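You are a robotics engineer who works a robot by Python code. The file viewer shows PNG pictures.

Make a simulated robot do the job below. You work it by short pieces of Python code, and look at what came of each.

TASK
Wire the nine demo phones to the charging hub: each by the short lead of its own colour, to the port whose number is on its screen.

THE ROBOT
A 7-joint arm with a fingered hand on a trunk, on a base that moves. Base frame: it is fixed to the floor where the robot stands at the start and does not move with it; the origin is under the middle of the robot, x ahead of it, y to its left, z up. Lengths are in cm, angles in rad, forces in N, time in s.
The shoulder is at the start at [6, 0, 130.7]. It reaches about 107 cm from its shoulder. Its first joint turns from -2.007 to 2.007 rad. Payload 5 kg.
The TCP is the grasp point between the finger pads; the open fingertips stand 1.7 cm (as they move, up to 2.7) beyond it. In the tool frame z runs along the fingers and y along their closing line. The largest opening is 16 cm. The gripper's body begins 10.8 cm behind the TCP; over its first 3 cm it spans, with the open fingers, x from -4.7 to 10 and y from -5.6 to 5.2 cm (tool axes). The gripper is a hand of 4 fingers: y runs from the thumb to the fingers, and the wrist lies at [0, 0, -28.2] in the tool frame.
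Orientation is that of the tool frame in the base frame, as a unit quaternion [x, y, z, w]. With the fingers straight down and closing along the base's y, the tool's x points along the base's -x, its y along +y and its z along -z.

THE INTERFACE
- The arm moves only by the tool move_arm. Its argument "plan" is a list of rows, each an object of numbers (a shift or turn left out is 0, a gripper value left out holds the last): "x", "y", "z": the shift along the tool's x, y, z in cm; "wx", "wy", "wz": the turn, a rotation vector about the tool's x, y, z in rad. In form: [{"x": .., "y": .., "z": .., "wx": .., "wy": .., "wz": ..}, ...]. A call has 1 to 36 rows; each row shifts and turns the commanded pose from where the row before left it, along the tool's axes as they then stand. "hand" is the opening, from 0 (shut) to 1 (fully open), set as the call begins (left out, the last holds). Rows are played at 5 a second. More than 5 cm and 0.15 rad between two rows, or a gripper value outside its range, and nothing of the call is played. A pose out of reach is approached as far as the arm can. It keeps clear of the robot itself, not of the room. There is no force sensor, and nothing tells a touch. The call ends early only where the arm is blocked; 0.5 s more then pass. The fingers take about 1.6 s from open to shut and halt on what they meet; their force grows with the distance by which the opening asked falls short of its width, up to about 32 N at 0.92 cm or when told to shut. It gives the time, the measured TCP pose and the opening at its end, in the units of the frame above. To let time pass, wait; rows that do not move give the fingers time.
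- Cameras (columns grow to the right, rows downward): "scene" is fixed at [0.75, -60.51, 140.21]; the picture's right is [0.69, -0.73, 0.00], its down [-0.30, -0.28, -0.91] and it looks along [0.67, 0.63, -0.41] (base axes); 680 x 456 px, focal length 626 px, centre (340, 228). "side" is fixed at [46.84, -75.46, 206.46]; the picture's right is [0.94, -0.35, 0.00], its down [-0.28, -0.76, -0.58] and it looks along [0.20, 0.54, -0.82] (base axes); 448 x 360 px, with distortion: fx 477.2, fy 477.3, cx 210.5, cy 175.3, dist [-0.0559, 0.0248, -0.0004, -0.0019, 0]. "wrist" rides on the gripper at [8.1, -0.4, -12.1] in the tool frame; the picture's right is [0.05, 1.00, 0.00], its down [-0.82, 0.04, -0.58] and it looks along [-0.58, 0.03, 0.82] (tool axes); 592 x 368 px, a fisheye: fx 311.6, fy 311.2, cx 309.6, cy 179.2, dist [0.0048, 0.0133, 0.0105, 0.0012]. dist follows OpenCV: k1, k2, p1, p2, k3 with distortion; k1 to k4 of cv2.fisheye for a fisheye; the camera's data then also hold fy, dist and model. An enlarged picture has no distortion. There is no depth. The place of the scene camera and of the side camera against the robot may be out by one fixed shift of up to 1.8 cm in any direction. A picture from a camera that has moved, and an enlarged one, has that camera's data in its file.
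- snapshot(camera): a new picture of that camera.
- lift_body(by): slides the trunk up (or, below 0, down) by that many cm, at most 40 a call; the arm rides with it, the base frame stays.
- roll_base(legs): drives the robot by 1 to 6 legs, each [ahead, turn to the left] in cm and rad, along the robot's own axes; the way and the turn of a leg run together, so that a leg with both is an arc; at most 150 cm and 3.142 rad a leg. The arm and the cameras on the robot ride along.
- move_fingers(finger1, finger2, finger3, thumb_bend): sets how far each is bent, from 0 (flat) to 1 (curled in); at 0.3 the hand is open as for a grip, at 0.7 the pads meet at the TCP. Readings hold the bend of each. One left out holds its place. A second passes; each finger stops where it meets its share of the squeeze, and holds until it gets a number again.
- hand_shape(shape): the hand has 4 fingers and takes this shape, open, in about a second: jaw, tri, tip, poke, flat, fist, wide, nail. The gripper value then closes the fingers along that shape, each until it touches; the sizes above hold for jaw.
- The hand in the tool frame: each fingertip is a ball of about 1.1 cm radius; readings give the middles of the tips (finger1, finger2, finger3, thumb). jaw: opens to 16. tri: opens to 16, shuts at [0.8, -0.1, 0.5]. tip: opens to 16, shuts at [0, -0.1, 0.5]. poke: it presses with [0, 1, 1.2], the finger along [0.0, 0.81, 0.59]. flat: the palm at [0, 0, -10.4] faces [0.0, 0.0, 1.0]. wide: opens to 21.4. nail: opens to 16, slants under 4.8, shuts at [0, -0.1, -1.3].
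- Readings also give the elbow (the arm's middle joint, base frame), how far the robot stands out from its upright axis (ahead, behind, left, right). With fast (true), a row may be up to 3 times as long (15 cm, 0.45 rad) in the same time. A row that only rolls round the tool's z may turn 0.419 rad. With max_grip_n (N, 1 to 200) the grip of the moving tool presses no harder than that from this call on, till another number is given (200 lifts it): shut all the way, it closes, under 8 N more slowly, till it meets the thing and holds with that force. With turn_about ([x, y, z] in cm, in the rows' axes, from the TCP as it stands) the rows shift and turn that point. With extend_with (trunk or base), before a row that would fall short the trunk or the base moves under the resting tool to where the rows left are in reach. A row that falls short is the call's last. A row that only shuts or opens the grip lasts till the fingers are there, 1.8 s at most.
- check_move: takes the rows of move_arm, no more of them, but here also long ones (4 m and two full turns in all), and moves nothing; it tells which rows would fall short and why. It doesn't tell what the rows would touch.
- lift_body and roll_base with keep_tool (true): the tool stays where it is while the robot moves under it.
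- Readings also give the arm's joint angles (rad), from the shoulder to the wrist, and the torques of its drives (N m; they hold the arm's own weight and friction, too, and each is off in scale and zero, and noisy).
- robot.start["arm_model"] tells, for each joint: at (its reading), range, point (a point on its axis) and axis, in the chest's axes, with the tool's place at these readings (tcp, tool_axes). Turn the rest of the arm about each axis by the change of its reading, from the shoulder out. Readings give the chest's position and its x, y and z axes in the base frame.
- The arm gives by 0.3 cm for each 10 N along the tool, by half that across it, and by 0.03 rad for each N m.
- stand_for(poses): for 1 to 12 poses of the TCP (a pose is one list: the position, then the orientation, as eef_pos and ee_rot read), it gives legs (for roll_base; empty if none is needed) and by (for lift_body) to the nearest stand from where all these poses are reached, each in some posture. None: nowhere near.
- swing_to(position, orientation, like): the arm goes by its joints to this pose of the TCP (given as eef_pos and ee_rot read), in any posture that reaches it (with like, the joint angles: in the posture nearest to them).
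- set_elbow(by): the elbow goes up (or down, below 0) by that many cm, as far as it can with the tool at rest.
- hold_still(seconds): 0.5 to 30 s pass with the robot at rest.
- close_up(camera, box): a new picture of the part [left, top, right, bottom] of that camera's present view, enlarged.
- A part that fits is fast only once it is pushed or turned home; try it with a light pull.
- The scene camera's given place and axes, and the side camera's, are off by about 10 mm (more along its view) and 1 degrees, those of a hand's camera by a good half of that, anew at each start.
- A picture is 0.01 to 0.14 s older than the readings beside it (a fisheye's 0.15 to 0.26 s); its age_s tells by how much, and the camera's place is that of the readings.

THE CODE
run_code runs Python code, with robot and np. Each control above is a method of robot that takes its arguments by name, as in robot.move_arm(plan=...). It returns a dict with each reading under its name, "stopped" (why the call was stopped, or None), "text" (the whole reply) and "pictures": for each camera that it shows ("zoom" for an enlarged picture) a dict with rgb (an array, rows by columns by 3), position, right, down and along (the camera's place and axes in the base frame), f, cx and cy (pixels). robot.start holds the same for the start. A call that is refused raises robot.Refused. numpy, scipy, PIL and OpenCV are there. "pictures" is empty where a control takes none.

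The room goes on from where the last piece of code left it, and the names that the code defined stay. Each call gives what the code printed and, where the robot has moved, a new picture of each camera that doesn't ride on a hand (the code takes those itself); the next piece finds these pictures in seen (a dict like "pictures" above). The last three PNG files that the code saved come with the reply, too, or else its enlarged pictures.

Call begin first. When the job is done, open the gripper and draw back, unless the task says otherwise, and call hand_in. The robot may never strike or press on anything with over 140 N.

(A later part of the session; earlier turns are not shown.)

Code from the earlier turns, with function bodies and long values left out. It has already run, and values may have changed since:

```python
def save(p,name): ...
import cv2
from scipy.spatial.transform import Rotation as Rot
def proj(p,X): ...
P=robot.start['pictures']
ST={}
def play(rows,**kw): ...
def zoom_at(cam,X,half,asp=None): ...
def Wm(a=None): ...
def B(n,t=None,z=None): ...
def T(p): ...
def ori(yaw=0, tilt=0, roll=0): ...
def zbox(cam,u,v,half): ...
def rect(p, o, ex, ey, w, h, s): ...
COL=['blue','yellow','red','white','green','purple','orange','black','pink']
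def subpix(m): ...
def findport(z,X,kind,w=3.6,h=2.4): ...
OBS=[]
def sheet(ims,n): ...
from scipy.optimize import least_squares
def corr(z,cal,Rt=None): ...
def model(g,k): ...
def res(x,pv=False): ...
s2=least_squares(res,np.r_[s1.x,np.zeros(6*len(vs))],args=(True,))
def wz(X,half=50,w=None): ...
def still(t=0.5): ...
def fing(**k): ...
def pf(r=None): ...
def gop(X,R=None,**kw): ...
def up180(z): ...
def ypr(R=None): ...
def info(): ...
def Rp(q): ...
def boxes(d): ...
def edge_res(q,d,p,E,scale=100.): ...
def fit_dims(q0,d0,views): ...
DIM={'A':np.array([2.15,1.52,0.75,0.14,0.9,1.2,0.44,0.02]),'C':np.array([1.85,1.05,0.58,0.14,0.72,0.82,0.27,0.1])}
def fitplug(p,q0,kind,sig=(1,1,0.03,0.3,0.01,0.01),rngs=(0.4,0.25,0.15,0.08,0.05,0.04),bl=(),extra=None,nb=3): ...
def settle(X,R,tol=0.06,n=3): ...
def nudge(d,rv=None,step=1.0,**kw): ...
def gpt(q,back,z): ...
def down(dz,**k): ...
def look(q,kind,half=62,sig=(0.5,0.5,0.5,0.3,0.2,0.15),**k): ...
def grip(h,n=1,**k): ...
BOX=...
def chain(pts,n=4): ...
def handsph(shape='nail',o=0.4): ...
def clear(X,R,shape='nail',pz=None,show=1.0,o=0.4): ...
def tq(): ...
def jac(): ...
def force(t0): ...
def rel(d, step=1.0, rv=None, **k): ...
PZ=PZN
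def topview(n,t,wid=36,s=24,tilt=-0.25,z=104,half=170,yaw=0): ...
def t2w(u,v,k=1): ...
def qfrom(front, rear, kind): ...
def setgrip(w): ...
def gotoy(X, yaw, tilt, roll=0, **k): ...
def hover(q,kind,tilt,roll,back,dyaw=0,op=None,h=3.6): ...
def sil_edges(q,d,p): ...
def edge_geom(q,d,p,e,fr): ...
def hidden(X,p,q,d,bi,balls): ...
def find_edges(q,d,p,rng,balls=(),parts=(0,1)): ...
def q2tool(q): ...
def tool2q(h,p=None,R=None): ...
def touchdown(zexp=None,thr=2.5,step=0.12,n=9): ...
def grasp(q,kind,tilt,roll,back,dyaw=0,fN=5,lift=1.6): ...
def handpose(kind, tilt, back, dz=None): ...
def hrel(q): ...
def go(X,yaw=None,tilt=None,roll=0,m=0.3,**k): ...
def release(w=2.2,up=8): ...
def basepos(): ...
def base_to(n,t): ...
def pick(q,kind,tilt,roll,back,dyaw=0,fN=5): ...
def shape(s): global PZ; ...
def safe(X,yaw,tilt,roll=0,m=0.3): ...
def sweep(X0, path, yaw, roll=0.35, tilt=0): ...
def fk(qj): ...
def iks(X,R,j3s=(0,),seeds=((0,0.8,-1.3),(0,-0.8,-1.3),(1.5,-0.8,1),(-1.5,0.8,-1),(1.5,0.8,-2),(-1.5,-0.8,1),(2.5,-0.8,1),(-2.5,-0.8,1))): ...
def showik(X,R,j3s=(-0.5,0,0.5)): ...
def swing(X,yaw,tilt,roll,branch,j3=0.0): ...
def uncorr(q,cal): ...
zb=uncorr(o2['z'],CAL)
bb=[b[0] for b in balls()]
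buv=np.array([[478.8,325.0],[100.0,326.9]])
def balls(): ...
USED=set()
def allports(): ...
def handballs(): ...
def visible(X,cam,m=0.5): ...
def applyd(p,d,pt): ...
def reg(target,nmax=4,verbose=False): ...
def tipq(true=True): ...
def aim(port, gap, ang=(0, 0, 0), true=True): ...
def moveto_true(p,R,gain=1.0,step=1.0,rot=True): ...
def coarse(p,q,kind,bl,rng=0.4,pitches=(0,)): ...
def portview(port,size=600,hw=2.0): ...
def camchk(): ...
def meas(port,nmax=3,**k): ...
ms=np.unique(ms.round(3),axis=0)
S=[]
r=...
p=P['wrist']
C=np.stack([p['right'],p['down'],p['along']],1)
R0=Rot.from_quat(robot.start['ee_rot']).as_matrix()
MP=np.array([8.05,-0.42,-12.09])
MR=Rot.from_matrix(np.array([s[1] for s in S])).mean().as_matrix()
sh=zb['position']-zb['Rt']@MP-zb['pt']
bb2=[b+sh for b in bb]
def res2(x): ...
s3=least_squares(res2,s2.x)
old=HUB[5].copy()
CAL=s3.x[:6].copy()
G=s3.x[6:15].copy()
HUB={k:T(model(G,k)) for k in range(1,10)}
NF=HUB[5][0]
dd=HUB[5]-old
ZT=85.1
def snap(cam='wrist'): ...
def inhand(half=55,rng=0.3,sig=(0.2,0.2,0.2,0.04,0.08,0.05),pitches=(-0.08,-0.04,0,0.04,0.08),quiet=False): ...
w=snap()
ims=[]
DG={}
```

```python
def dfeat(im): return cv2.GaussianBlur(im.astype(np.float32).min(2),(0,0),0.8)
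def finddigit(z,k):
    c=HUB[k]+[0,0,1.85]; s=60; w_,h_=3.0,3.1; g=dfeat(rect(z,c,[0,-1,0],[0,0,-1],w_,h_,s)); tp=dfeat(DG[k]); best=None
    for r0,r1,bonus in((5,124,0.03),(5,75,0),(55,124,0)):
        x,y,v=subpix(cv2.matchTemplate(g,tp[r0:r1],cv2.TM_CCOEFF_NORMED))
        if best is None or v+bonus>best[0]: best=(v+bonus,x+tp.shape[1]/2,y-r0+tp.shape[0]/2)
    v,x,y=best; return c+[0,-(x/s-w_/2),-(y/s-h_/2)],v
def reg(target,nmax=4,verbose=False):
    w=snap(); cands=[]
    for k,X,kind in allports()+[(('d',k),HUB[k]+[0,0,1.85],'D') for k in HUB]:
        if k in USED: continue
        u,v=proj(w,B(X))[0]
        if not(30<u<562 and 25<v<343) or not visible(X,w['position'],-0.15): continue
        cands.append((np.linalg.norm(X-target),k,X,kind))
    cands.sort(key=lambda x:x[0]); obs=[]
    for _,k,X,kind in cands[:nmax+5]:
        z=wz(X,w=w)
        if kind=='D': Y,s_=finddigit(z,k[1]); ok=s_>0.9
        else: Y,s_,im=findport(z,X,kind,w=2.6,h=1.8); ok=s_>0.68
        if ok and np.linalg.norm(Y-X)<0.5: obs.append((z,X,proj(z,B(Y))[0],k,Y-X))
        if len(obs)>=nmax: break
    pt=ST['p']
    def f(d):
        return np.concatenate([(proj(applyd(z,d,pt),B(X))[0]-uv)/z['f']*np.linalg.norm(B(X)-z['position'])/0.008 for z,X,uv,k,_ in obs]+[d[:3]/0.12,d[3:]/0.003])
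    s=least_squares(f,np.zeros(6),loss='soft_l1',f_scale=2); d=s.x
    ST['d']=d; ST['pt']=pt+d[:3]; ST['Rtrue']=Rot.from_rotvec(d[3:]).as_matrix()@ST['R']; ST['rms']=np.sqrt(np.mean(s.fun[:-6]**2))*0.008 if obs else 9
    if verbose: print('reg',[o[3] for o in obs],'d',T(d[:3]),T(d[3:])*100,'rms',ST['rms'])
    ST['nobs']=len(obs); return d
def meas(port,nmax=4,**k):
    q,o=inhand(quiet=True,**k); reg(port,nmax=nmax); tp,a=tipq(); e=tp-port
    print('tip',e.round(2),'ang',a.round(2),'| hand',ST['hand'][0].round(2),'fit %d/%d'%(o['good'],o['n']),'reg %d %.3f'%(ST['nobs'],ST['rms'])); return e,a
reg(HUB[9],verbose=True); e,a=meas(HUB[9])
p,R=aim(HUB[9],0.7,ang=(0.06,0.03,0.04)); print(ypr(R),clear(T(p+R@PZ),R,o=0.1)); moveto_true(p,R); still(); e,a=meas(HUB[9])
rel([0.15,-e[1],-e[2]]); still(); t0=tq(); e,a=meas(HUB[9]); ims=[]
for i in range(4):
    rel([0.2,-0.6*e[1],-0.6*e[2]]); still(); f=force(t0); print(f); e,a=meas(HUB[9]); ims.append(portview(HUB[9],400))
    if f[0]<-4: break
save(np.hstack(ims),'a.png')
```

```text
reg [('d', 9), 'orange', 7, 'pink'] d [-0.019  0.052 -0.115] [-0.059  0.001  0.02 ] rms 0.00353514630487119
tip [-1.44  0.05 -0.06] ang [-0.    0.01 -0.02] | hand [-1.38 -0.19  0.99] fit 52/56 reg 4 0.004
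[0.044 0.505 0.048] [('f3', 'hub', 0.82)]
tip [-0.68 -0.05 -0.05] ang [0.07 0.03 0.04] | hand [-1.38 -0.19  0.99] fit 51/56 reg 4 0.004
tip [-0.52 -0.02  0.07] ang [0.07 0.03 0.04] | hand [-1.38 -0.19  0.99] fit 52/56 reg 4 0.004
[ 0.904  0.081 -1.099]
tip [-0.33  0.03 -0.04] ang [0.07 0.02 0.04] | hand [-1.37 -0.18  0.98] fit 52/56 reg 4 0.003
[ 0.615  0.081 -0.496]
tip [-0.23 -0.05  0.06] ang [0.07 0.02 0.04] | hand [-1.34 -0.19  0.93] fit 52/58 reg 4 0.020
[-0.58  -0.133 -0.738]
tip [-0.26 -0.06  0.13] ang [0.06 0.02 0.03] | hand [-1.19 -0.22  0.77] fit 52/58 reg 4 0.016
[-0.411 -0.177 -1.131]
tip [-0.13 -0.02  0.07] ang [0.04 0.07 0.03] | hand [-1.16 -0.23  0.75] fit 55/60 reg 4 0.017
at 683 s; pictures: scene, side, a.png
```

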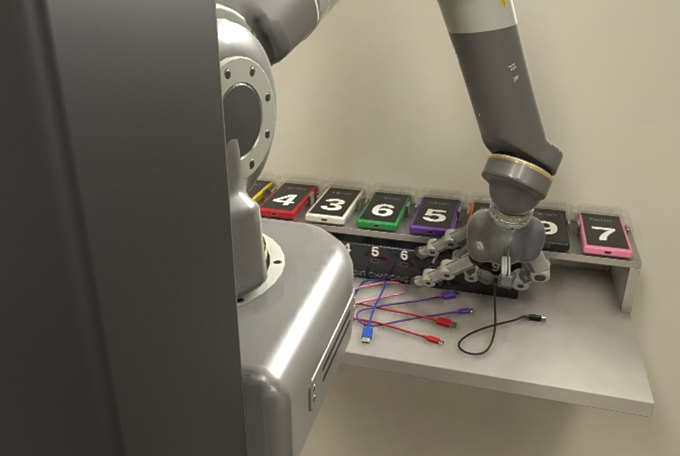

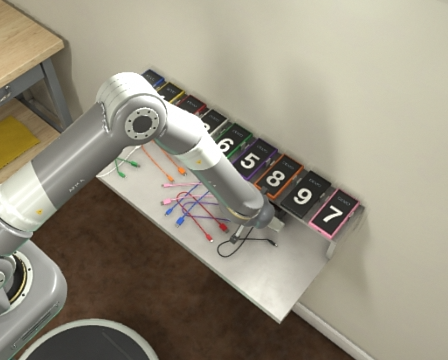

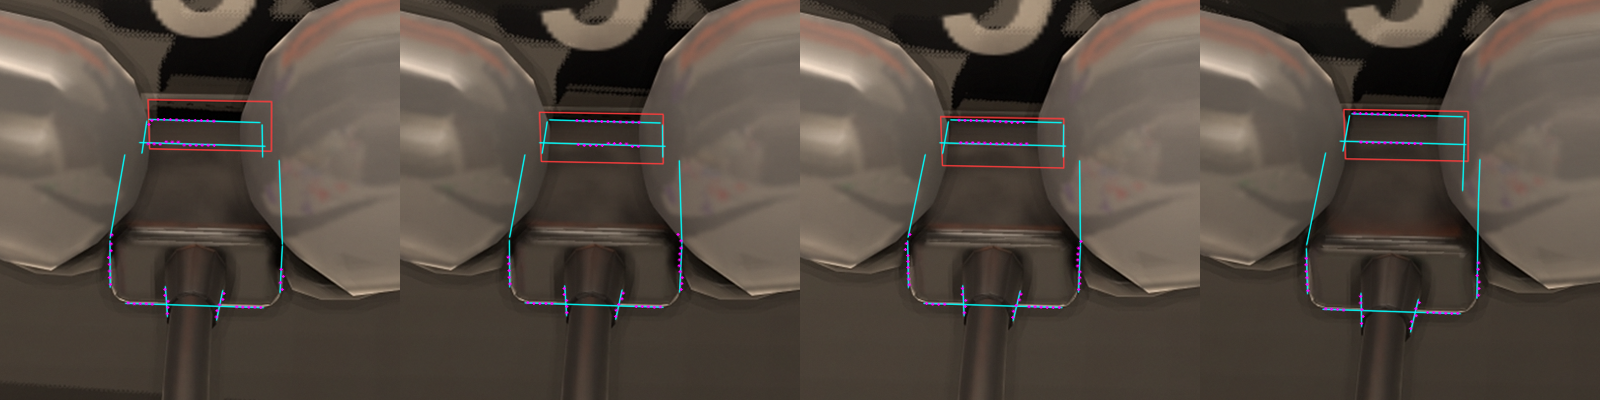

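```python
rel([-1.5,0,0],0.5); still(); e,a=meas(HUB[9]); ims=[ST['o']['im']]
rel([-3,-1,-1.2],0.7); still()
grip(0.012,max_grip_n=10); pf(); still(1.5); pf(); q,o=inhand(); ims.append(o['im'])
still(2); pf(); q,o=inhand(); ims.append(o['im'])
save(np.hstack(ims),'a.png')
```

```text
tip [-1.58 -0.13  0.04] ang [0.03 0.07 0.02] | hand [-1.16 -0.25  0.73] fit 58/61 reg 4 0.001
nail 0.61 [0.11, 0.73, 0.09, 0.58] [[3.0, 11.16, -0.36], [0.05, 1.31, -1.14], [-2.97, 11.71, -0.69], [-0.05, -1.77, -1.24]]
nail 0.61 [0.14, 0.73, 0.19, 0.58] [[3.02, 10.82, -0.05], [0.05, 1.31, -1.14], [-3.07, 10.43, 0.13], [-0.05, -1.77, -1.24]]
in hand: tilt 0.425 yaw -0.005 roll -0.021 pos [-1.217 -0.232  0.79 ] fit 60 59 0.004 balls [-1.96  1.51  1.27] [-1.89 -1.58  1.33]
nail 0.61 [0.14, 0.73, 0.2, 0.58] [[3.02, 10.82, -0.05], [0.05, 1.31, -1.14], [-3.04, 10.29, 0.12], [-0.05, -1.77, -1.24]]
in hand: tilt 0.425 yaw -0.005 roll -0.022 pos [-1.23  -0.234  0.808] fit 60 59 0.0044 balls [-1.98  1.51  1.28] [-1.91 -1.58  1.34]
at 691 s; pictures: scene, side, a.png
```

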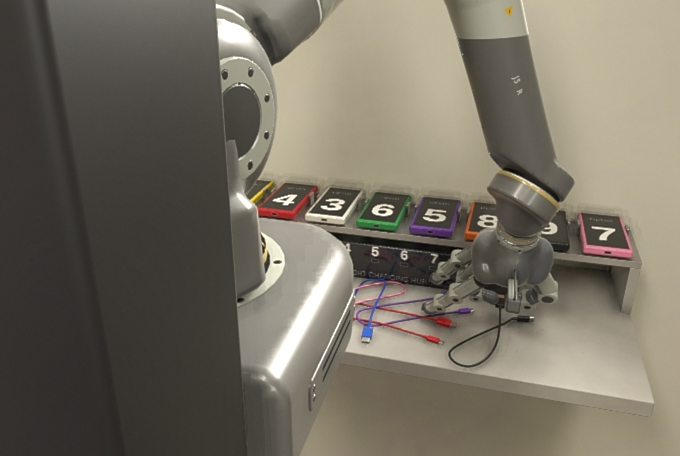

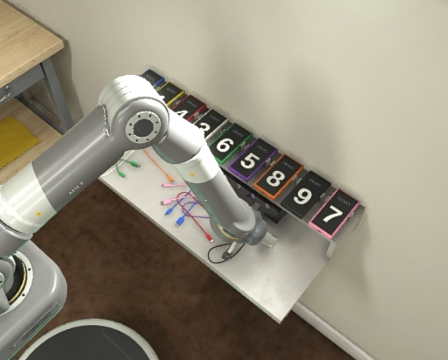

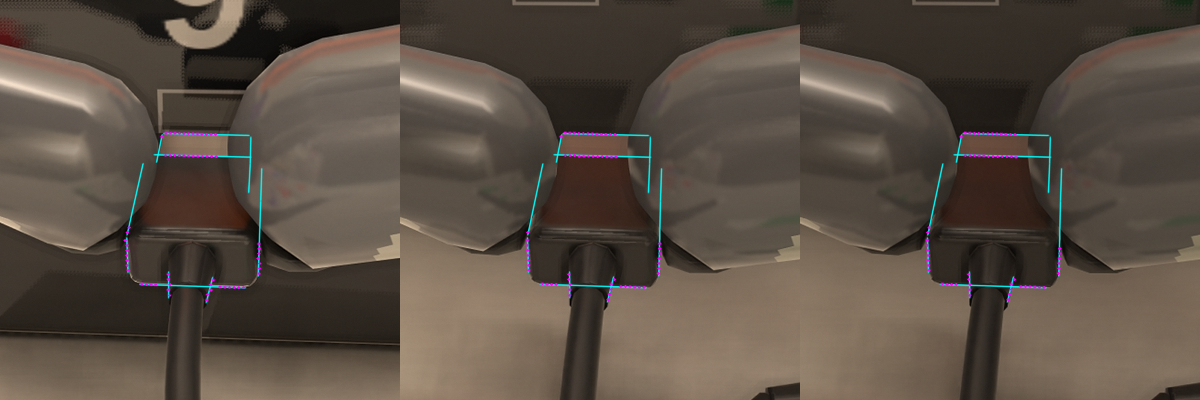

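```python
def axial(n,step=0.1,fmax=7):
    ax=np.array([np.cos(0.33),np.sin(0.33),0]); rel(ax*0.1); still(); t0=tq()
    for i in range(n):
        rel(ax*step); still(); f=force(t0); q,o=inhand(quiet=True,sig=(0.1,0.1,0.1,0.04,0.08,0.05)); tp,a=tipq(False)
        print('F',f.round(1),'tip',tp.round(2),hrel(q))
        if f@ax<-fmax: break
    rel(-ax*1.0); still()
inhand(); reg(HUB[9]); p,R=aim(np.array([NF,-56.0,89.2]),0.75,ang=(0.33,0,0)); print(clear(T(p+R@PZ),R,o=0.1,show=2.5))
rel([0,0,1.2]); still(); reg(HUB[9]); moveto_true(p,R); still()
axial(8); pf()
save(ST['o']['im'],'a.png')
```

```text
in hand: tilt 0.425 yaw -0.005 roll -0.022 pos [-1.222 -0.232  0.796] fit 59 58 0.0036 balls [-1.96  1.51  1.27] [-1.9  -1.58  1.34]
[('th', 'hub', 1.72), ('th', 'shelf', 1.78), ('th', 'phones', 1.3)]
F [-0.1 -0.1 -0.6] tip [ 68.56 -55.83  89.35] in hand: tilt 0.421 yaw 0.003 roll -0.012 pos [-1.194 -0.193  0.773]
F [-0.4  0.  -0.1] tip [ 68.57 -55.79  89.34] in hand: tilt 0.421 yaw 0.004 roll -0.013 pos [-1.171 -0.192  0.742]
F [-0.3 -0.1 -0.1] tip [ 68.63 -55.8   89.31] in hand: tilt 0.421 yaw 0.001 roll -0.015 pos [-1.168 -0.199  0.735]
F [-0.1  0.  -0.3] tip [ 68.76 -55.86  89.26] in hand: tilt 0.422 yaw 0.003 roll -0.014 pos [-1.161 -0.196  0.726]
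F [-1.4 -0.1 -0.4] tip [ 68.81 -55.92  89.26] in hand: tilt 0.422 yaw 0.000 roll -0.013 pos [-1.156 -0.2    0.719]
F [-3.7 -0.3  0.5] tip [ 68.79 -55.7   89.21] in hand: tilt 0.431 yaw -0.017 roll -0.041 pos [-1.16  -0.213  0.747]
F [-3.6 -0.4 -0.4] tip [ 68.79 -55.66  89.2 ] in hand: tilt 0.430 yaw -0.009 roll -0.035 pos [-1.171 -0.191  0.76 ]
F [-3.5  0.   0.3] tip [ 68.93 -55.65  89.2 ] in hand: tilt 0.460 yaw -0.021 roll -0.030 pos [-0.969 -0.212  0.762]
nail 0.54 [0.22, 0.73, 0.22, 0.59] [[3.02, 10.1, 0.12], [0.05, 1.31, -1.14], [-3.05, 10.1, 0.1], [0.11, -1.66, -1.41]]
at 705 s; pictures: scene, side, a.png
```

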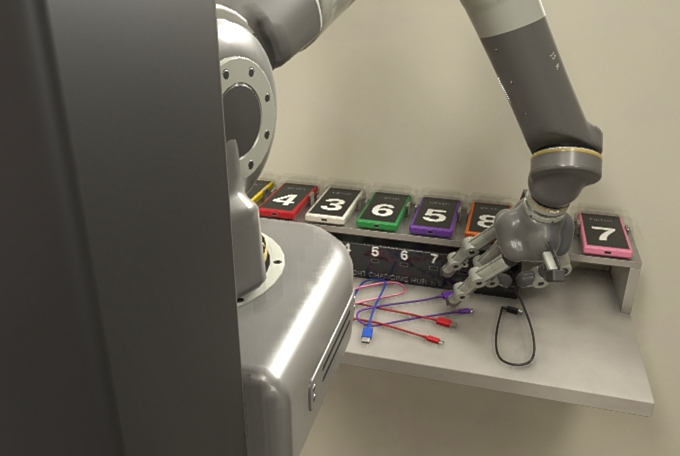

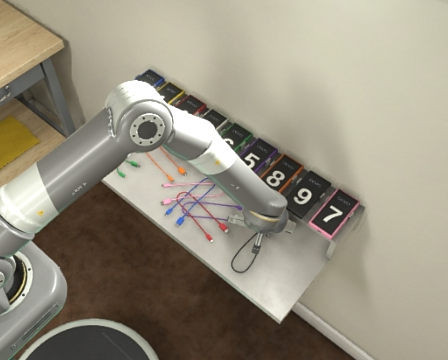

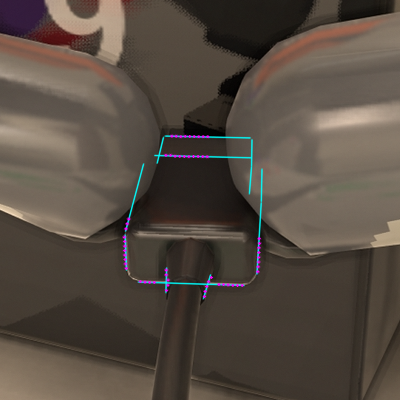

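```python
inhand()
for i in range(3): fing(finger1=0,finger3=0); pf()
still(2); pf(); inhand(); rel([0.25,0.08,0]); still()
axial(8); pf()
save(ST['o']['im'],'a.png')
```

```text
in hand: tilt 0.464 yaw -0.024 roll -0.029 pos [-0.906 -0.21   0.687] fit 58 55 0.0028 balls [-1.71  1.44  1.25] [-1.81 -1.53  1.38]
fingers 12.06 [0.11, 0.73, 0.1, 0.59] [[3.03, 11.51, -0.84], [0.05, 1.31, -1.14], [-3.04, 11.44, -0.78], [0.11, -1.66, -1.41]]
fingers 12.71 [0.05, 0.73, 0.02, 0.59] [[3.04, 12.18, -1.28], [0.05, 1.31, -1.14], [-2.9, 12.49, -1.57], [0.11, -1.66, -1.41]]
fingers 12.71 [0.05, 0.73, 0.0, 0.59] [[3.04, 12.18, -1.28], [0.05, 1.31, -1.14], [-3.0, 12.58, -1.56], [0.11, -1.66, -1.41]]
fingers 12.71 [0.05, 0.73, 0.0, 0.59] [[3.04, 12.18, -1.28], [0.05, 1.31, -1.14], [-3.0, 12.58, -1.56], [0.11, -1.66, -1.41]]
in hand: tilt 0.463 yaw -0.023 roll -0.030 pos [-0.895 -0.206  0.665] fit 58 54 0.0028 balls [-1.69  1.44  1.24] [-1.79 -1.54  1.36]
F [-0.4 -0.2  0.7] tip [ 68.24 -55.97  89.15] in hand: tilt 0.463 yaw -0.025 roll -0.029 pos [-0.893 -0.209  0.663]
F [ 0.  -0.4 -0.3] tip [ 68.29 -55.95  89.11] in hand: tilt 0.464 yaw -0.025 roll -0.029 pos [-0.893 -0.209  0.664]
F [-0.4  0.   0.6] tip [ 68.65 -55.78  89.04] in hand: tilt 0.464 yaw -0.024 roll -0.028 pos [-0.893 -0.207  0.664]
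F [-0.1 -0.2  0.1] tip [ 68.58 -55.8   89.06] in hand: tilt 0.463 yaw -0.022 roll -0.029 pos [-0.894 -0.203  0.664]
F [-0.7 -0.2  0.4] tip [ 68.69 -55.68  89.25] in hand: tilt 0.462 yaw -0.022 roll -0.030 pos [-0.899 -0.203  0.668]
F [-0.7 -0.1  0.4] tip [ 68.75 -55.82  89.22] in hand: tilt 0.461 yaw -0.022 roll -0.030 pos [-0.901 -0.203  0.671]
F [-2.8 -0.2  0.1] tip [ 68.77 -55.81  89.22] in hand: tilt 0.461 yaw -0.024 roll -0.035 pos [-0.905 -0.201  0.672]
F [-1.9  0.1 -0.1] tip [ 68.91 -55.77  89.13] in hand: tilt 0.444 yaw -0.022 roll -0.038 pos [-0.769 -0.204  0.66 ]
fingers 12.7 [0.05, 0.73, 0.0, 0.59] [[3.04, 12.18, -1.28], [0.05, 1.31, -1.14], [-3.0, 12.58, -1.56], [0.03, -1.78, -1.35]]
at 720 s; pictures: scene, side, a.png
```

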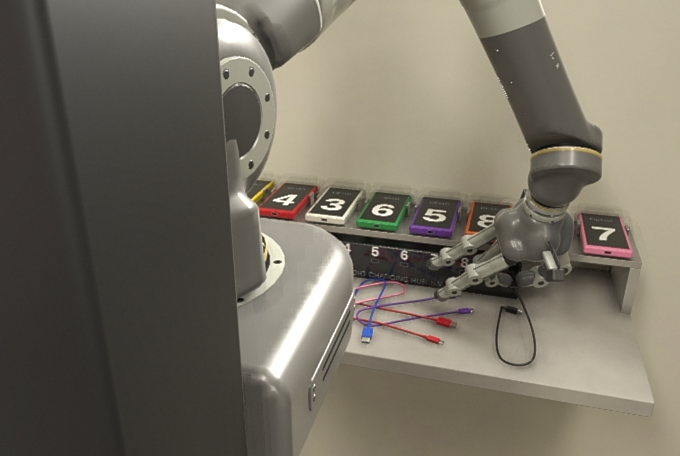

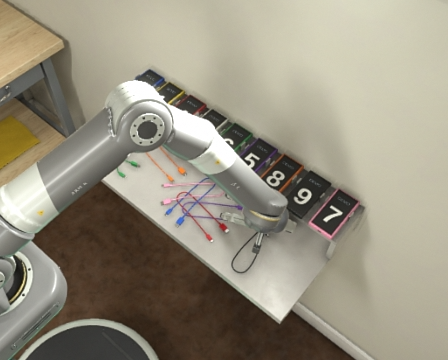

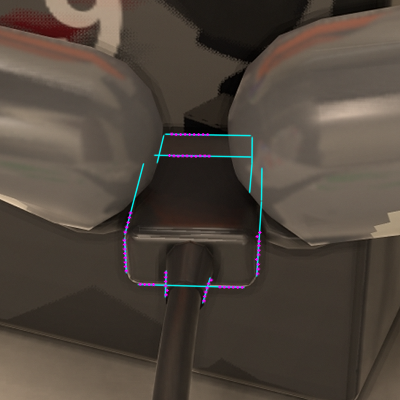

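```python
ST['yaw']=ypr()[0]
go([62,-62,90],0.1,0.5,0.08,step=1,m=None); go([60,-68,88.3],0.0,0.47,0.09,step=1,m=None); still()
save(zbox('scene',560,330,110),'a.png'); save(up180(snap()),'b.png'); inhand(); print(tipq(False))
```

```text
in hand: tilt 0.444 yaw -0.014 roll -0.033 pos [-0.872 -0.188  0.79 ] fit 69 65 0.0039 balls [-1.68  1.43  1.39] [-1.71 -1.67  1.49]
(array([ 62.719, -67.876,  86.843]), array([-0.014,  0.029,  0.064]))
at 724 s; pictures: scene, side, a.png, b.png
```

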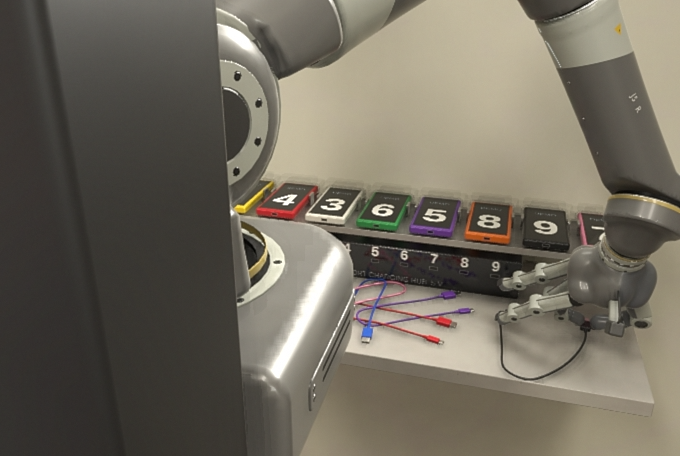

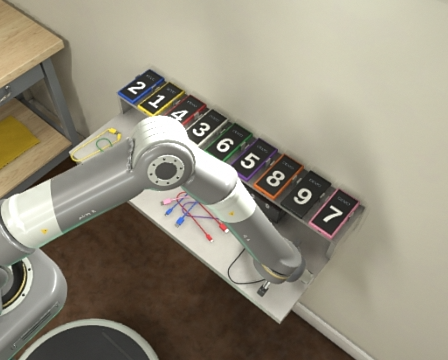

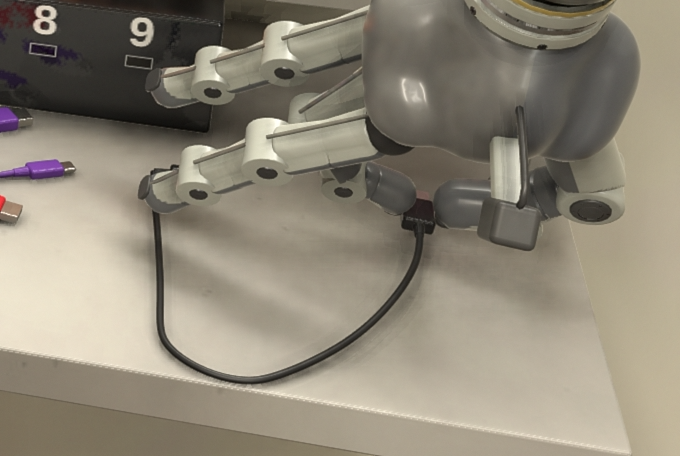

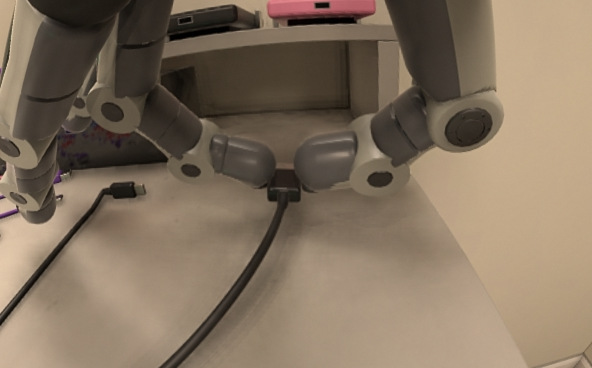

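```python
def look(q,kind,half=62,sig=(0.5,0.5,0.5,0.3,0.2,0.15),crs=0.35,**k):
    z=wz(q[:3]-0.7*np.array([np.cos(q[3]),np.sin(q[3]),0]),half); bl=balls()
    q1=coarse(z,q,kind,bl,crs) if crs else q
    q2,o=fitplug(z,q1,kind,sig=sig,bl=bl,rngs=(0.25,0.15,0.1,0.06,0.04,0.04),nb=2,**k); o['z']=z
    b=[Rp(q2).T@(T(b[0])-q2[:3]) for b in bl]; o['b']=b
    print('plug',q2.round(2),'fit %d/%d'%(o['good'],o['n']),'balls',b[0].round(2),b[1].round(2)); return q2,o
def pinch_err(q,back):
    f=np.array(ST['r']['fingertips']); c=(f[1]+f[3])/2; c[1]+=0.05; X=T(ST['p']+ST['R']@c); d=gpt(q,back,0)-X; d[2]=0; return d
def grasp(q,kind,tilt,roll,back,dyaw=0,fN=10,lift=1.6):
    R=ori(q[3]+dyaw,tilt,roll); X=gpt(q,back,ZT+1.4+0.6)
    gop(X,R); still(); sg=(0.5,0.5,0.15,0.1,0.08,0.04)
    for i in range(3):
        q,o=look(q,kind,sig=sg); d=pinch_err(q,back)
        if np.linalg.norm(d)<0.12 or i==2: break
        rel(d); still()
    touchdown(); q,o0=look(q,kind,sig=sg); d=pinch_err(q,back)
    if np.linalg.norm(d)>0.2:
        rel([0,0,0.4]); rel(d); still(); touchdown(); q,o0=look(q,kind,sig=sg)
    grip(0.0,max_grip_n=fN); still(0.8); ST['kind']=kind; ST['q0']=q
    for i in range(int(round(lift/0.8))): rel([0,0,0.8])
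    still(); pf(); ST['hand']=handpose(kind,tilt,-(o0['b'][0][0]+o0['b'][1][0])/2,1.1 if kind=='C' else 1.2)
    ST['hand']=(ST['hand'][0],ST['hand'][1]@Rot.from_euler('x',-roll/2).as_matrix())
    q,o2=inhand(rng=0.35,sig=(0.3,0.3,0.3,0.04,0.08,0.06))
    return np.hstack([o0['im'],o2['im']])
rel([0,1.5,-0.9]); still(); touchdown(thr=2); q,o=inhand(); grip(2.2/16,max_grip_n=200); pf(); rel([0,0,1.2]); still()
q[2]=ZT+0.375; q[4:]=0
q,o=look(q,'A',sig=(0.5,0.5,0.15,0.2,0.08,0.04))
R=ori(q[3],0.68,0.125); print(clear(gpt(q,2.4,ZT+1.55),R)); gop(gpt(q,2.4,ZT+3),R); ST['yaw']=q[3]
im=grasp(q,'A',0.68,0.125,2.4); save(im,'a.png'); info()
```

```text
touch [ 60.021 -66.373  86.735] [-0.384  0.424  2.338]
in hand: tilt 0.470 yaw -0.022 roll -0.064 pos [-0.913 -0.202  0.868] fit 64 48 0.0025 balls [-1.8   1.38  1.45] [-1.74 -1.64  1.57]
nail 2.19 [0.01, 0.7, 0.01, 0.55] [[2.91, 12.53, -1.53], [0.1, 2.26, -1.17], [-2.96, 12.52, -1.49], [-0.03, -2.38, -1.41]]
plug [ 61.9  -67.08  85.16  -0.29  -0.01  -0.01] fit 86/96 balls [-2.73  2.25  2.68] [-1.38 -2.19  2.49]
[('f2', 'table', 0.63), ('th', 'table', 0.07), ('f1', 'table', 0.21)]
plug [ 62.13 -67.07  85.32  -0.29   0.01  -0.  ] fit 66/75 balls [-2.64  2.05  2.1 ] [-2.69 -2.59  1.77]
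plug [ 62.14 -67.12  85.3   -0.29   0.    -0.  ] fit 74/77 balls [-2.26  2.38  2.05] [-2.31 -2.26  1.73]
plug [ 62.1  -67.15  85.31  -0.29   0.     0.  ] fit 70/78 balls [-2.38  2.23  2.1 ] [-2.44 -2.41  1.77]
touch [ 59.686 -66.442  86.583] [ 0.697 -1.733  4.924]
plug [ 62.2  -67.02  85.29  -0.29   0.01  -0.  ] fit 49/57 balls [-2.51  2.21  1.44] [-2.51 -2.33  1.09]
nail 0.54 [0.22, 0.73, 0.15, 0.58] [[3.05, 10.12, 0.21], [0.03, 1.31, -1.09], [-3.07, 10.72, -0.04], [0.05, -1.79, -1.22]]
in hand: tilt 0.599 yaw -0.015 roll -0.050 pos [-1.157 -0.292  1.069] fit 50 48 0.0019 balls [-2.22  1.51  1.19] [-2.26 -1.59  1.13]
pinch [ 59.872 -66.375  87.747] yaw,tilt,roll [-0.289  0.683  0.127] j [0.497, 1.093, -0.227, 1.815, -0.646, -0.712, -0.682] t 749.8
at 750 s; pictures: scene, side, a.png
```

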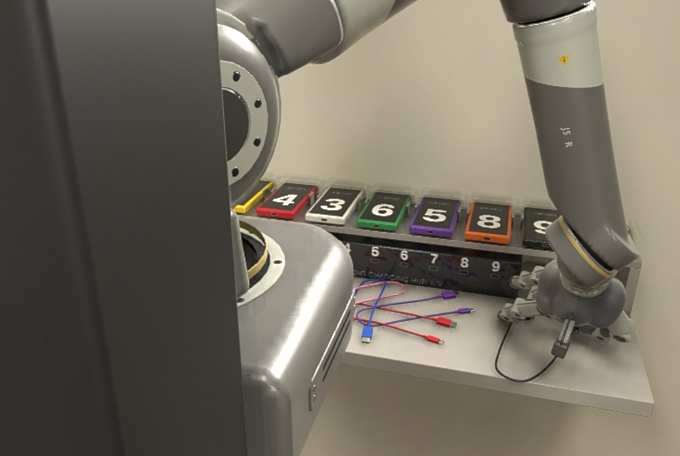

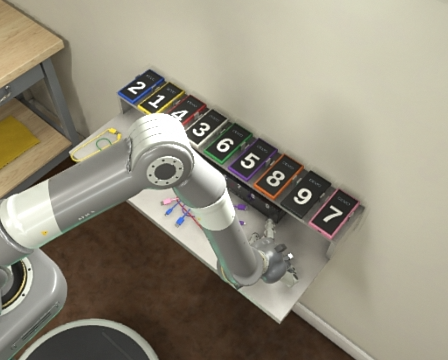

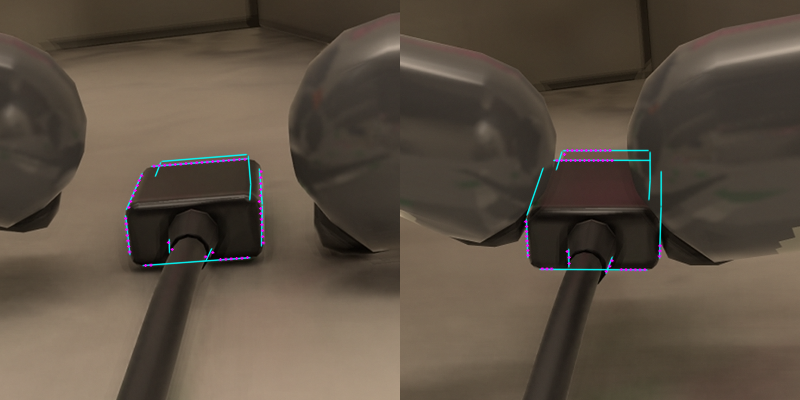

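```python
def flatten():
    for i in range(5):
        fing(finger1=0,finger3=0)
        if ST['r']['bend'][2]<=0.01 and ST['r']['bend'][0]<=0.06: break
    pf()
def setref(bias=0.08):
    p,R=ST['hand']; cam=MP+CAL[:3]; v=p-cam; p=p+v/np.linalg.norm(v)*bias; ST['hand']=(p,R)
    back=(p-np.array([0,-0.2,-1.2]))@R[:,0]; ST['ref']=(p-R[:,0]*(back-0.5),R.copy())
def track(half=55,rng=0.2):
    w=snap(); q=tool2q(ST['hand']); kind=ST['kind']; z=wz(q[:3]-0.7*Rp(q)[:,0],half,w); bl=balls(); g,Rr=ST['ref']; p0=ST['hand'][0].copy()
    def extra(x):
        p,R=q2tool(x); return [((g-p)@R[:,2])/0.01*0.02,((p-p0)@R[:,0])/0.15*0.02]
    q=coarse(z,q,kind,bl,rng,(-0.04,0,0.04))
    q2,o=fitplug(z,q,kind,sig=(0.5,0.5,0.5,0.03,0.08,0.05),bl=bl,rngs=(0.06,0.05,0.04,0.03),nb=0,extra=extra); o['z']=z; ST['hand']=q2tool(q2); ST['o']=o
    return q2,o
def meas(port,nmax=4,fit=True):
    if fit: q,o=track()
    else:
        w=snap(); q=tool2q(ST['hand']); ST['o']=o=dict(z=wz(q[:3]-0.7*Rp(q)[:,0],55,w),good=0,n=0)
    reg(port,nmax=nmax); tp,a=tipq(); e=tp-port; g,Rr=ST['ref']; p,R=ST['hand']
    print('tip',e.round(2),'ang',a.round(2),'| out %.2f tilt %.3f'%((p-g)@R[:,0],np.arctan2(R[2,0],-R[0,0])),'fit %d/%d'%(o['good'],o['n']),'reg %d %.3f'%(ST['nobs'],ST['rms'])); return e,a
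go([61,-62,90.5],0,0.6,0.06,step=1,m=None); flatten(); still(); inhand(); inhand(); setref(); im0=ST['o']['im']
go([63.5,-54,90.1],0.05,0.6,0.08,step=1); still(); e,a=meas(HUB[9])
AN=(0.04,0.01,0.03)
p,R=aim(HUB[9],0.8,ang=AN); print(ypr(R),clear(T(p+R@PZ),R,o=0.1,show=1.5)); moveto_true(p,R); still(); e,a=meas(HUB[9])
rel([-0.45-e[0],-e[1],-e[2]]); still(); t0=tq(); e,a=meas(HUB[9]); ims=[im0,portview(HUB[9],400)]
for i in range(2):
    rel([0.2,-0.7*e[1],-0.7*e[2]]); still(); f=force(t0); print('F',f.round(1)); e,a=meas(HUB[9]); ims.append(portview(HUB[9],400))
    if f[0]<-2: break
save(np.hstack(ims),'a.png')
```

```text
fingers 13.34 [0.0, 0.73, 0.08, 0.58] [[2.99, 12.67, -1.63], [0.03, 1.31, -1.09], [-2.96, 11.59, -0.72], [0.05, -1.79, -1.22]]
in hand: tilt 0.593 yaw -0.025 roll -0.064 pos [-1.19  -0.308  1.098] fit 50 43 0.0063 balls [-2.27  1.49  1.23] [-2.29 -1.61  1.13]
in hand: tilt 0.588 yaw -0.026 roll -0.065 pos [-1.223 -0.308  1.128] fit 52 45 0.0076 balls [-2.31  1.48  1.25] [-2.32 -1.62  1.14]
tip [-2.4  -0.09 -0.09] ang [0.01 0.02 0.02] | out 1.82 tilt 0.578 fit 46/52 reg 4 0.005
[0.075 0.591 0.089] []
tip [-0.82 -0.03  0.14] ang [0.05 0.02 0.04] | out 1.81 tilt 0.577 fit 45/50 reg 4 0.013
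tip [-0.4   0.06 -0.04] ang [0.05 0.02 0.03] | out 1.82 tilt 0.577 fit 44/52 reg 4 0.013
F [ 0.1 -0.  -0.6]
tip [-0.22  0.06 -0.04] ang [0.06 0.02 0.04] | out 1.81 tilt 0.577 fit 40/52 reg 4 0.012
F [-0.6  0.1  0. ]
tip [ 0.01 -0.1   0.01] ang [0.05 0.03 0.03] | out 1.81 tilt 0.570 fit 38/52 reg 4 0.014
at 764 s; pictures: scene, side, a.png
```

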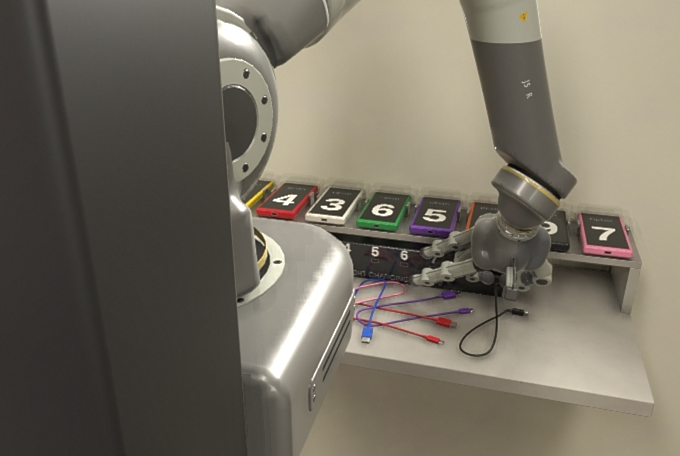

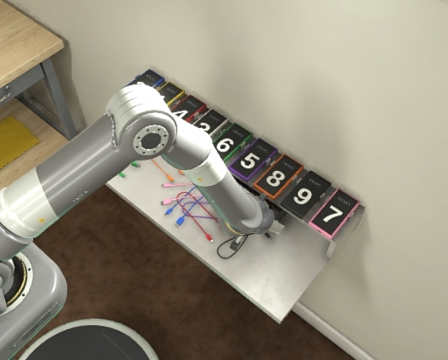

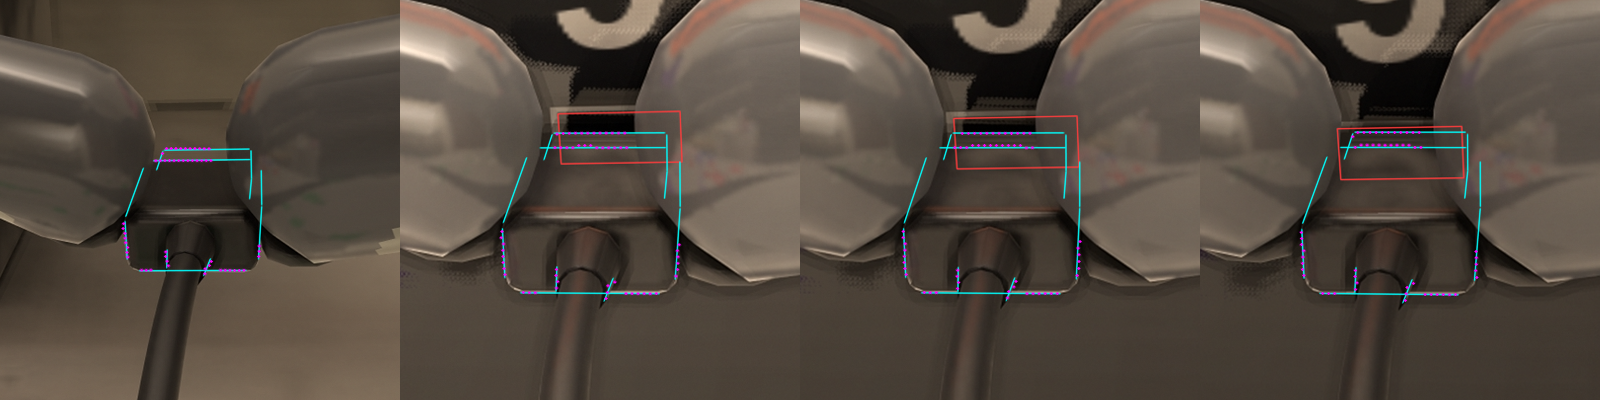

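```python
ims=[]
for i in range(4):
    rel([0.15,-0.6*e[1],-0.5*e[2]]); still(); f=force(t0); print('F',f.round(1)); e,a=meas(HUB[9]); ims.append(portview(HUB[9],400))
    if f[0]<-3: break
pf(); save(np.hstack(ims),'a.png'); save(zoom_at('side',B(HUB[8]),45),'b.png')
```

```text
F [-0.2 -0.7 -0.9]
tip [ 0.05 -0.02  0.01] ang [0.04 0.02 0.03] | out 1.81 tilt 0.568 fit 40/52 reg 4 0.015
F [-2.4 -0.4 -0.2]
tip [0.14 0.   0.05] ang [0.04 0.04 0.02] | out 1.81 tilt 0.553 fit 49/53 reg 4 0.014
F [-1.   0.5 -0.5]
tip [0.11 0.02 0.11] ang [0.05 0.07 0.03] | out 1.54 tilt 0.527 fit 51/58 reg 4 0.015
F [-2.5  0.1  0.4]
tip [ 0.14 -0.02  0.11] ang [0.05 0.11 0.02] | out 1.41 tilt 0.489 fit 52/63 reg 4 0.013
fingers 13.29 [0.0, 0.73, 0.08, 0.59] [[2.99, 12.67, -1.63], [0.03, 1.31, -1.09], [-2.96, 11.59, -0.72], [0.05, -1.79, -1.22]]
at 769 s; pictures: scene, side, a.png, b.png
```

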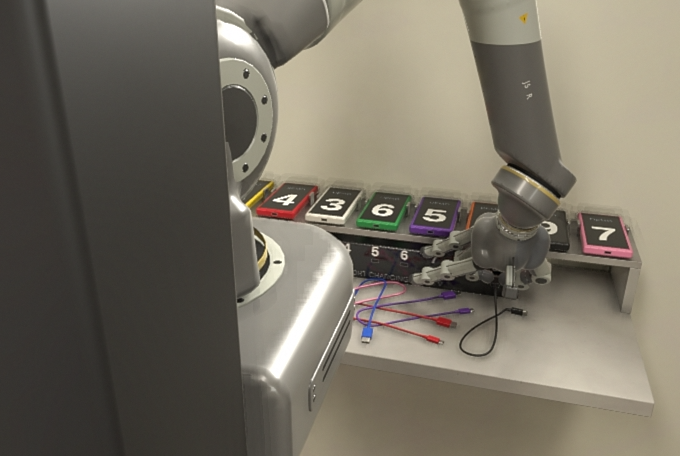

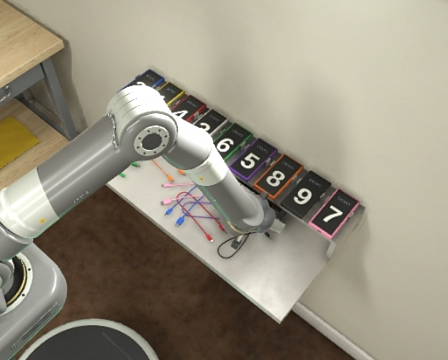

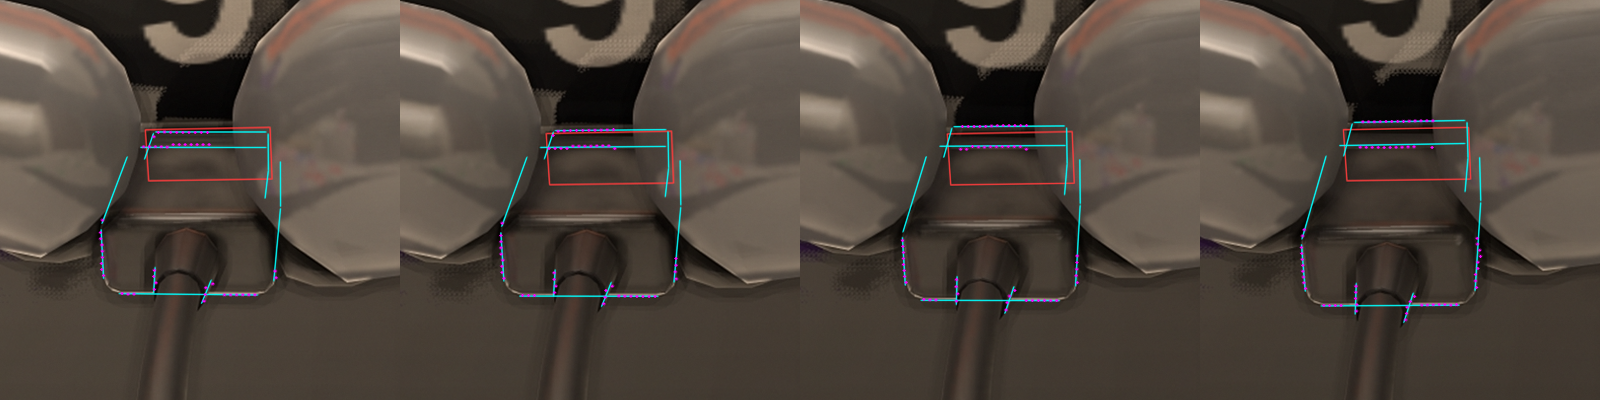

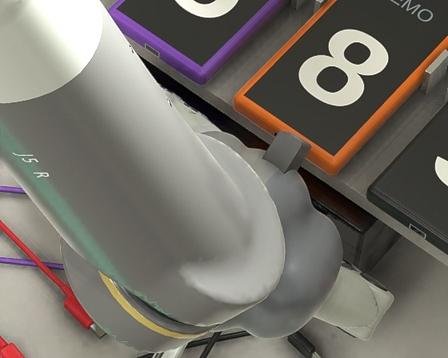

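```python
def regrasp(X,kind,tilt,roll,back,fN,yaw=0):
    p,R=ST['hand']; th=np.arctan2(R[2,0],-R[0,0]); rl=0.1 if th>0.45 else 0.07
    go([X[0],X[1],89.5],yaw,th,rl,step=1,m=None); go([X[0],X[1],87.4],yaw,th,rl,step=0.7,m=None); still()
    touchdown(thr=2); q,o=inhand(quiet=True); grip((DIM[kind][1]+0.7)/16,max_grip_n=200); rel([0,0,1.2]); still()
    q[2]=ZT+DIM[kind][2]/2; q[4:]=0; best=None
    for dy in (0,-0.15,0.15,-0.3,0.3):
        q1=q.copy(); q1[3]+=dy; q1[:3]+=(Rp(q)-Rp(q1))@np.array([-1,0,0]); q1,o=look(q1,kind,sig=(0.5,0.5,0.15,0.2,0.08,0.04),crs=0.7)
        if best is None or o['good']>best[1]['good']: best=(q1,o)
        if o['good']>55 and o['good']>0.85*o['n']: break
    q,o=best; R=ori(q[3],tilt,roll); print(clear(gpt(q,back,ZT+1.55),R)); gop(gpt(q,back,ZT+3),R); ST['yaw']=q[3]
    return grasp(q,kind,tilt,roll,back,fN=fN)
rel([-2.5,0,0],0.5); ST['yaw']=ypr()[0]
im=regrasp((60,-66.5),'A',0.68,0.125,2.3,fN=10,yaw=-0.1); ims=[im]
for fN in (20,32):
    play([{}]*2,max_grip_n=fN); still(1.5); pf(); q,o=inhand(); ims.append(o['im'])
save(np.hstack(ims),'a.png')
```

```text
touch [ 59.899 -66.614  86.64 ] [0.27  0.066 2.789]
plug [ 62.05 -67.56  85.35  -0.46  -0.    -0.01] fit 91/95 balls [-3.12  2.02  2.68] [-1.6  -2.37  2.36]
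[('f2', 'table', 0.63), ('th', 'table', 0.07), ('f1', 'table', 0.21), ('f3', 'hub', 0.67)]
plug [ 61.92 -67.66  85.35  -0.45  -0.    -0.  ] fit 74/79 balls [-2.04  2.2   2.06] [-2.27 -2.42  1.6 ]
plug [ 62.11 -67.64  85.35  -0.45   0.    -0.  ] fit 72/77 balls [-2.17  2.23  2.04] [-2.4  -2.4   1.58]
touch [ 59.871 -66.528  86.598] [ 0.161 -0.906  4.11 ]
plug [ 62.07 -67.59  85.26  -0.46  -0.    -0.  ] fit 52/57 balls [-2.25  2.22  1.47] [-2.44 -2.25  1.09]
nail 0.6 [0.22, 0.73, 0.22, 0.58] [[3.02, 10.04, 0.01], [-0.02, 1.29, -1.14], [-3.03, 10.19, 0.01], [0.0, -1.77, -1.27]]
in hand: tilt 0.597 yaw -0.010 roll -0.048 pos [-1.091 -0.262  0.984] fit 51 48 0.0031 balls [-2.1   1.47  1.23] [-2.16 -1.59  1.18]
nail 0.52 [0.26, 0.73, 0.26, 0.58] [[3.01, 9.45, 0.39], [-0.02, 1.29, -1.14], [-3.01, 9.66, 0.4], [0.0, -1.77, -1.27]]
in hand: tilt 0.595 yaw -0.026 roll -0.048 pos [-1.083 -0.301  0.978] fit 52 48 0.0017 balls [-2.11  1.48  1.23] [-2.12 -1.58  1.18]
nail 0.45 [0.26, 0.73, 0.27, 0.59] [[3.01, 9.45, 0.39], [-0.02, 1.29, -1.14], [-3.05, 9.46, 0.4], [0.0, -1.77, -1.27]]
in hand: tilt 0.595 yaw -0.023 roll -0.039 pos [-1.081 -0.29   1.009] fit 54 50 0.0019 balls [-2.12  1.49  1.24] [-2.14 -1.58  1.22]
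at 804 s; pictures: scene, side, a.png
```

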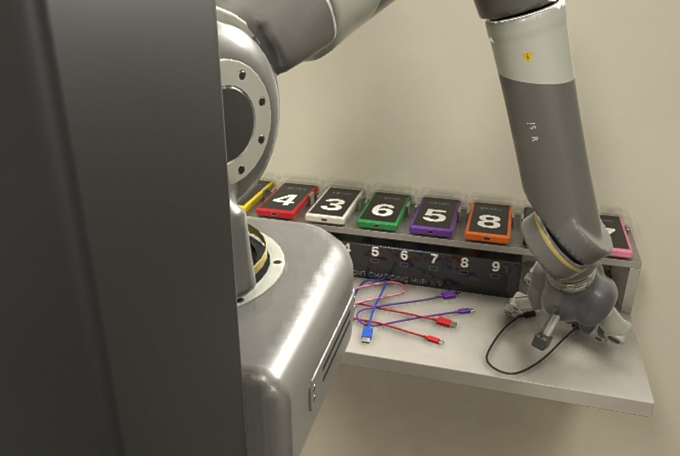

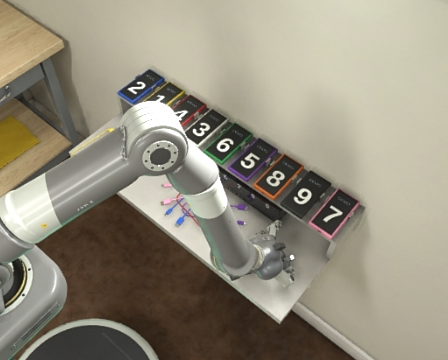

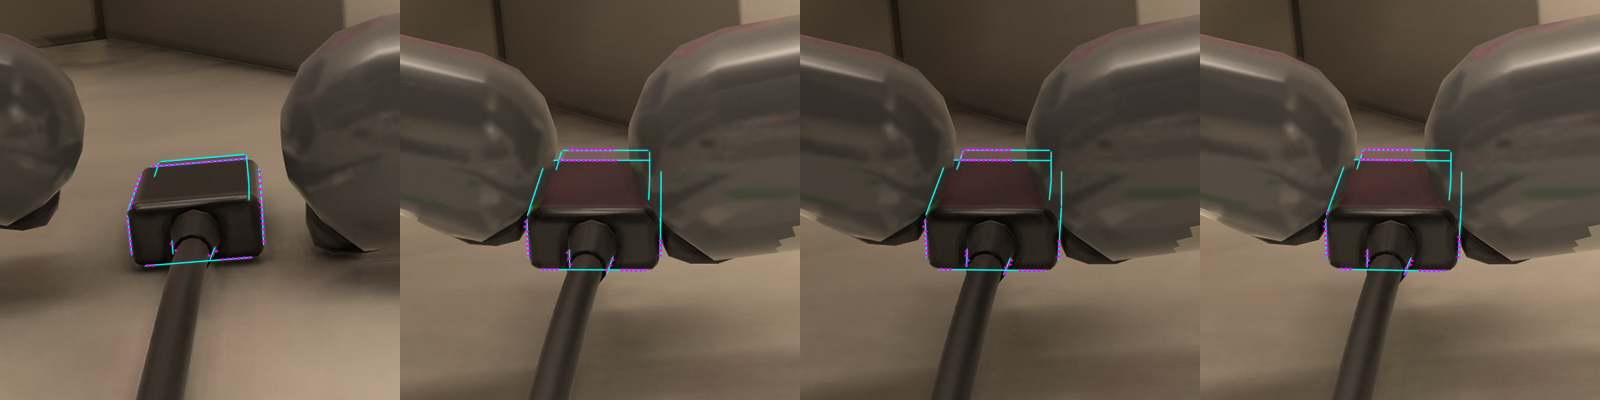

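```python
def approach(port,AN,near=0.35):
    e,a=meas(port); p,R=aim(port,0.8,ang=AN); print('hand',ypr(R),clear(T(p+R@PZ),R,o=0.1,show=1.0)); moveto_true(p,R); still(); e,a=meas(port)
    rel([-near-e[0],-e[1],-e[2]]); still(); e,a=meas(port); return e
def creep(port,e,n,step=0.12,fmax=4,gain=0.6,t0=None):
    ST['t0']=tq() if t0 is None else t0; ims=[]
    for i in range(n):
        rel([step,-gain*e[1],-gain*e[2]]); still(); f=force(ST['t0']); print('F',f.round(1),end=' '); e,a=meas(port); ims.append(portview(port,320))
        if f[0]<-fmax: break
    return e,ims
go([61,-62,90.5],0,0.6,0.06,step=1,m=None); flatten(); still(); inhand(); setref(0.0)
go([63.5,-54,90.1],0.05,0.6,0.08,step=1); still()
e=approach(HUB[9],(0.04,0.01,0.03)); e,ims=creep(HUB[9],e,5,fmax=3); save(np.hstack(ims),'a.png')
```

```text
fingers 13.1 [0.01, 0.73, 0.01, 0.59] [[3.03, 12.47, -1.5], [0.04, 1.23, -1.07], [-2.98, 12.59, -1.61], [-0.04, -1.85, -1.31]]
in hand: tilt 0.587 yaw -0.016 roll -0.032 pos [-1.115 -0.303  1.068] fit 58 53 0.0073 balls [-2.17  1.46  1.19] [-2.19 -1.62  1.33]
tip [-2.68 -0.28 -0.03] ang [0.03 0.01 0.05] | out 1.63 tilt 0.581 fit 53/59 reg 4 0.006
hand [0.056 0.592 0.054] []
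tip [-0.81 -0.02 -0.01] ang [0.04 0.01 0.03] | out 1.63 tilt 0.580 fit 55/59 reg 4 0.011
tip [-0.33  0.04 -0.03] ang [0.04 0.01 0.03] | out 1.63 tilt 0.580 fit 54/59 reg 4 0.013
F [ 0.2  0.3 -0.7] tip [-0.23  0.07 -0.05] ang [0.04 0.01 0.03] | out 1.63 tilt 0.581 fit 55/59 reg 4 0.014
F [0.  0.2 1. ] tip [-0.1  -0.03  0.06] ang [0.05 0.02 0.04] | out 1.64 tilt 0.572 fit 46/58 reg 4 0.014
F [-1.6 -0.  -0.6] tip [-0.04 -0.01  0.18] ang [0.05 0.08 0.06] | out 1.69 tilt 0.520 fit 49/56 reg 4 0.015
F [-3.2  0.2  0.4] tip [0.04 0.01 0.13] ang [0.05 0.08 0.04] | out 1.67 tilt 0.518 fit 43/56 reg 4 0.011
at 816 s; pictures: scene, side, a.png
```

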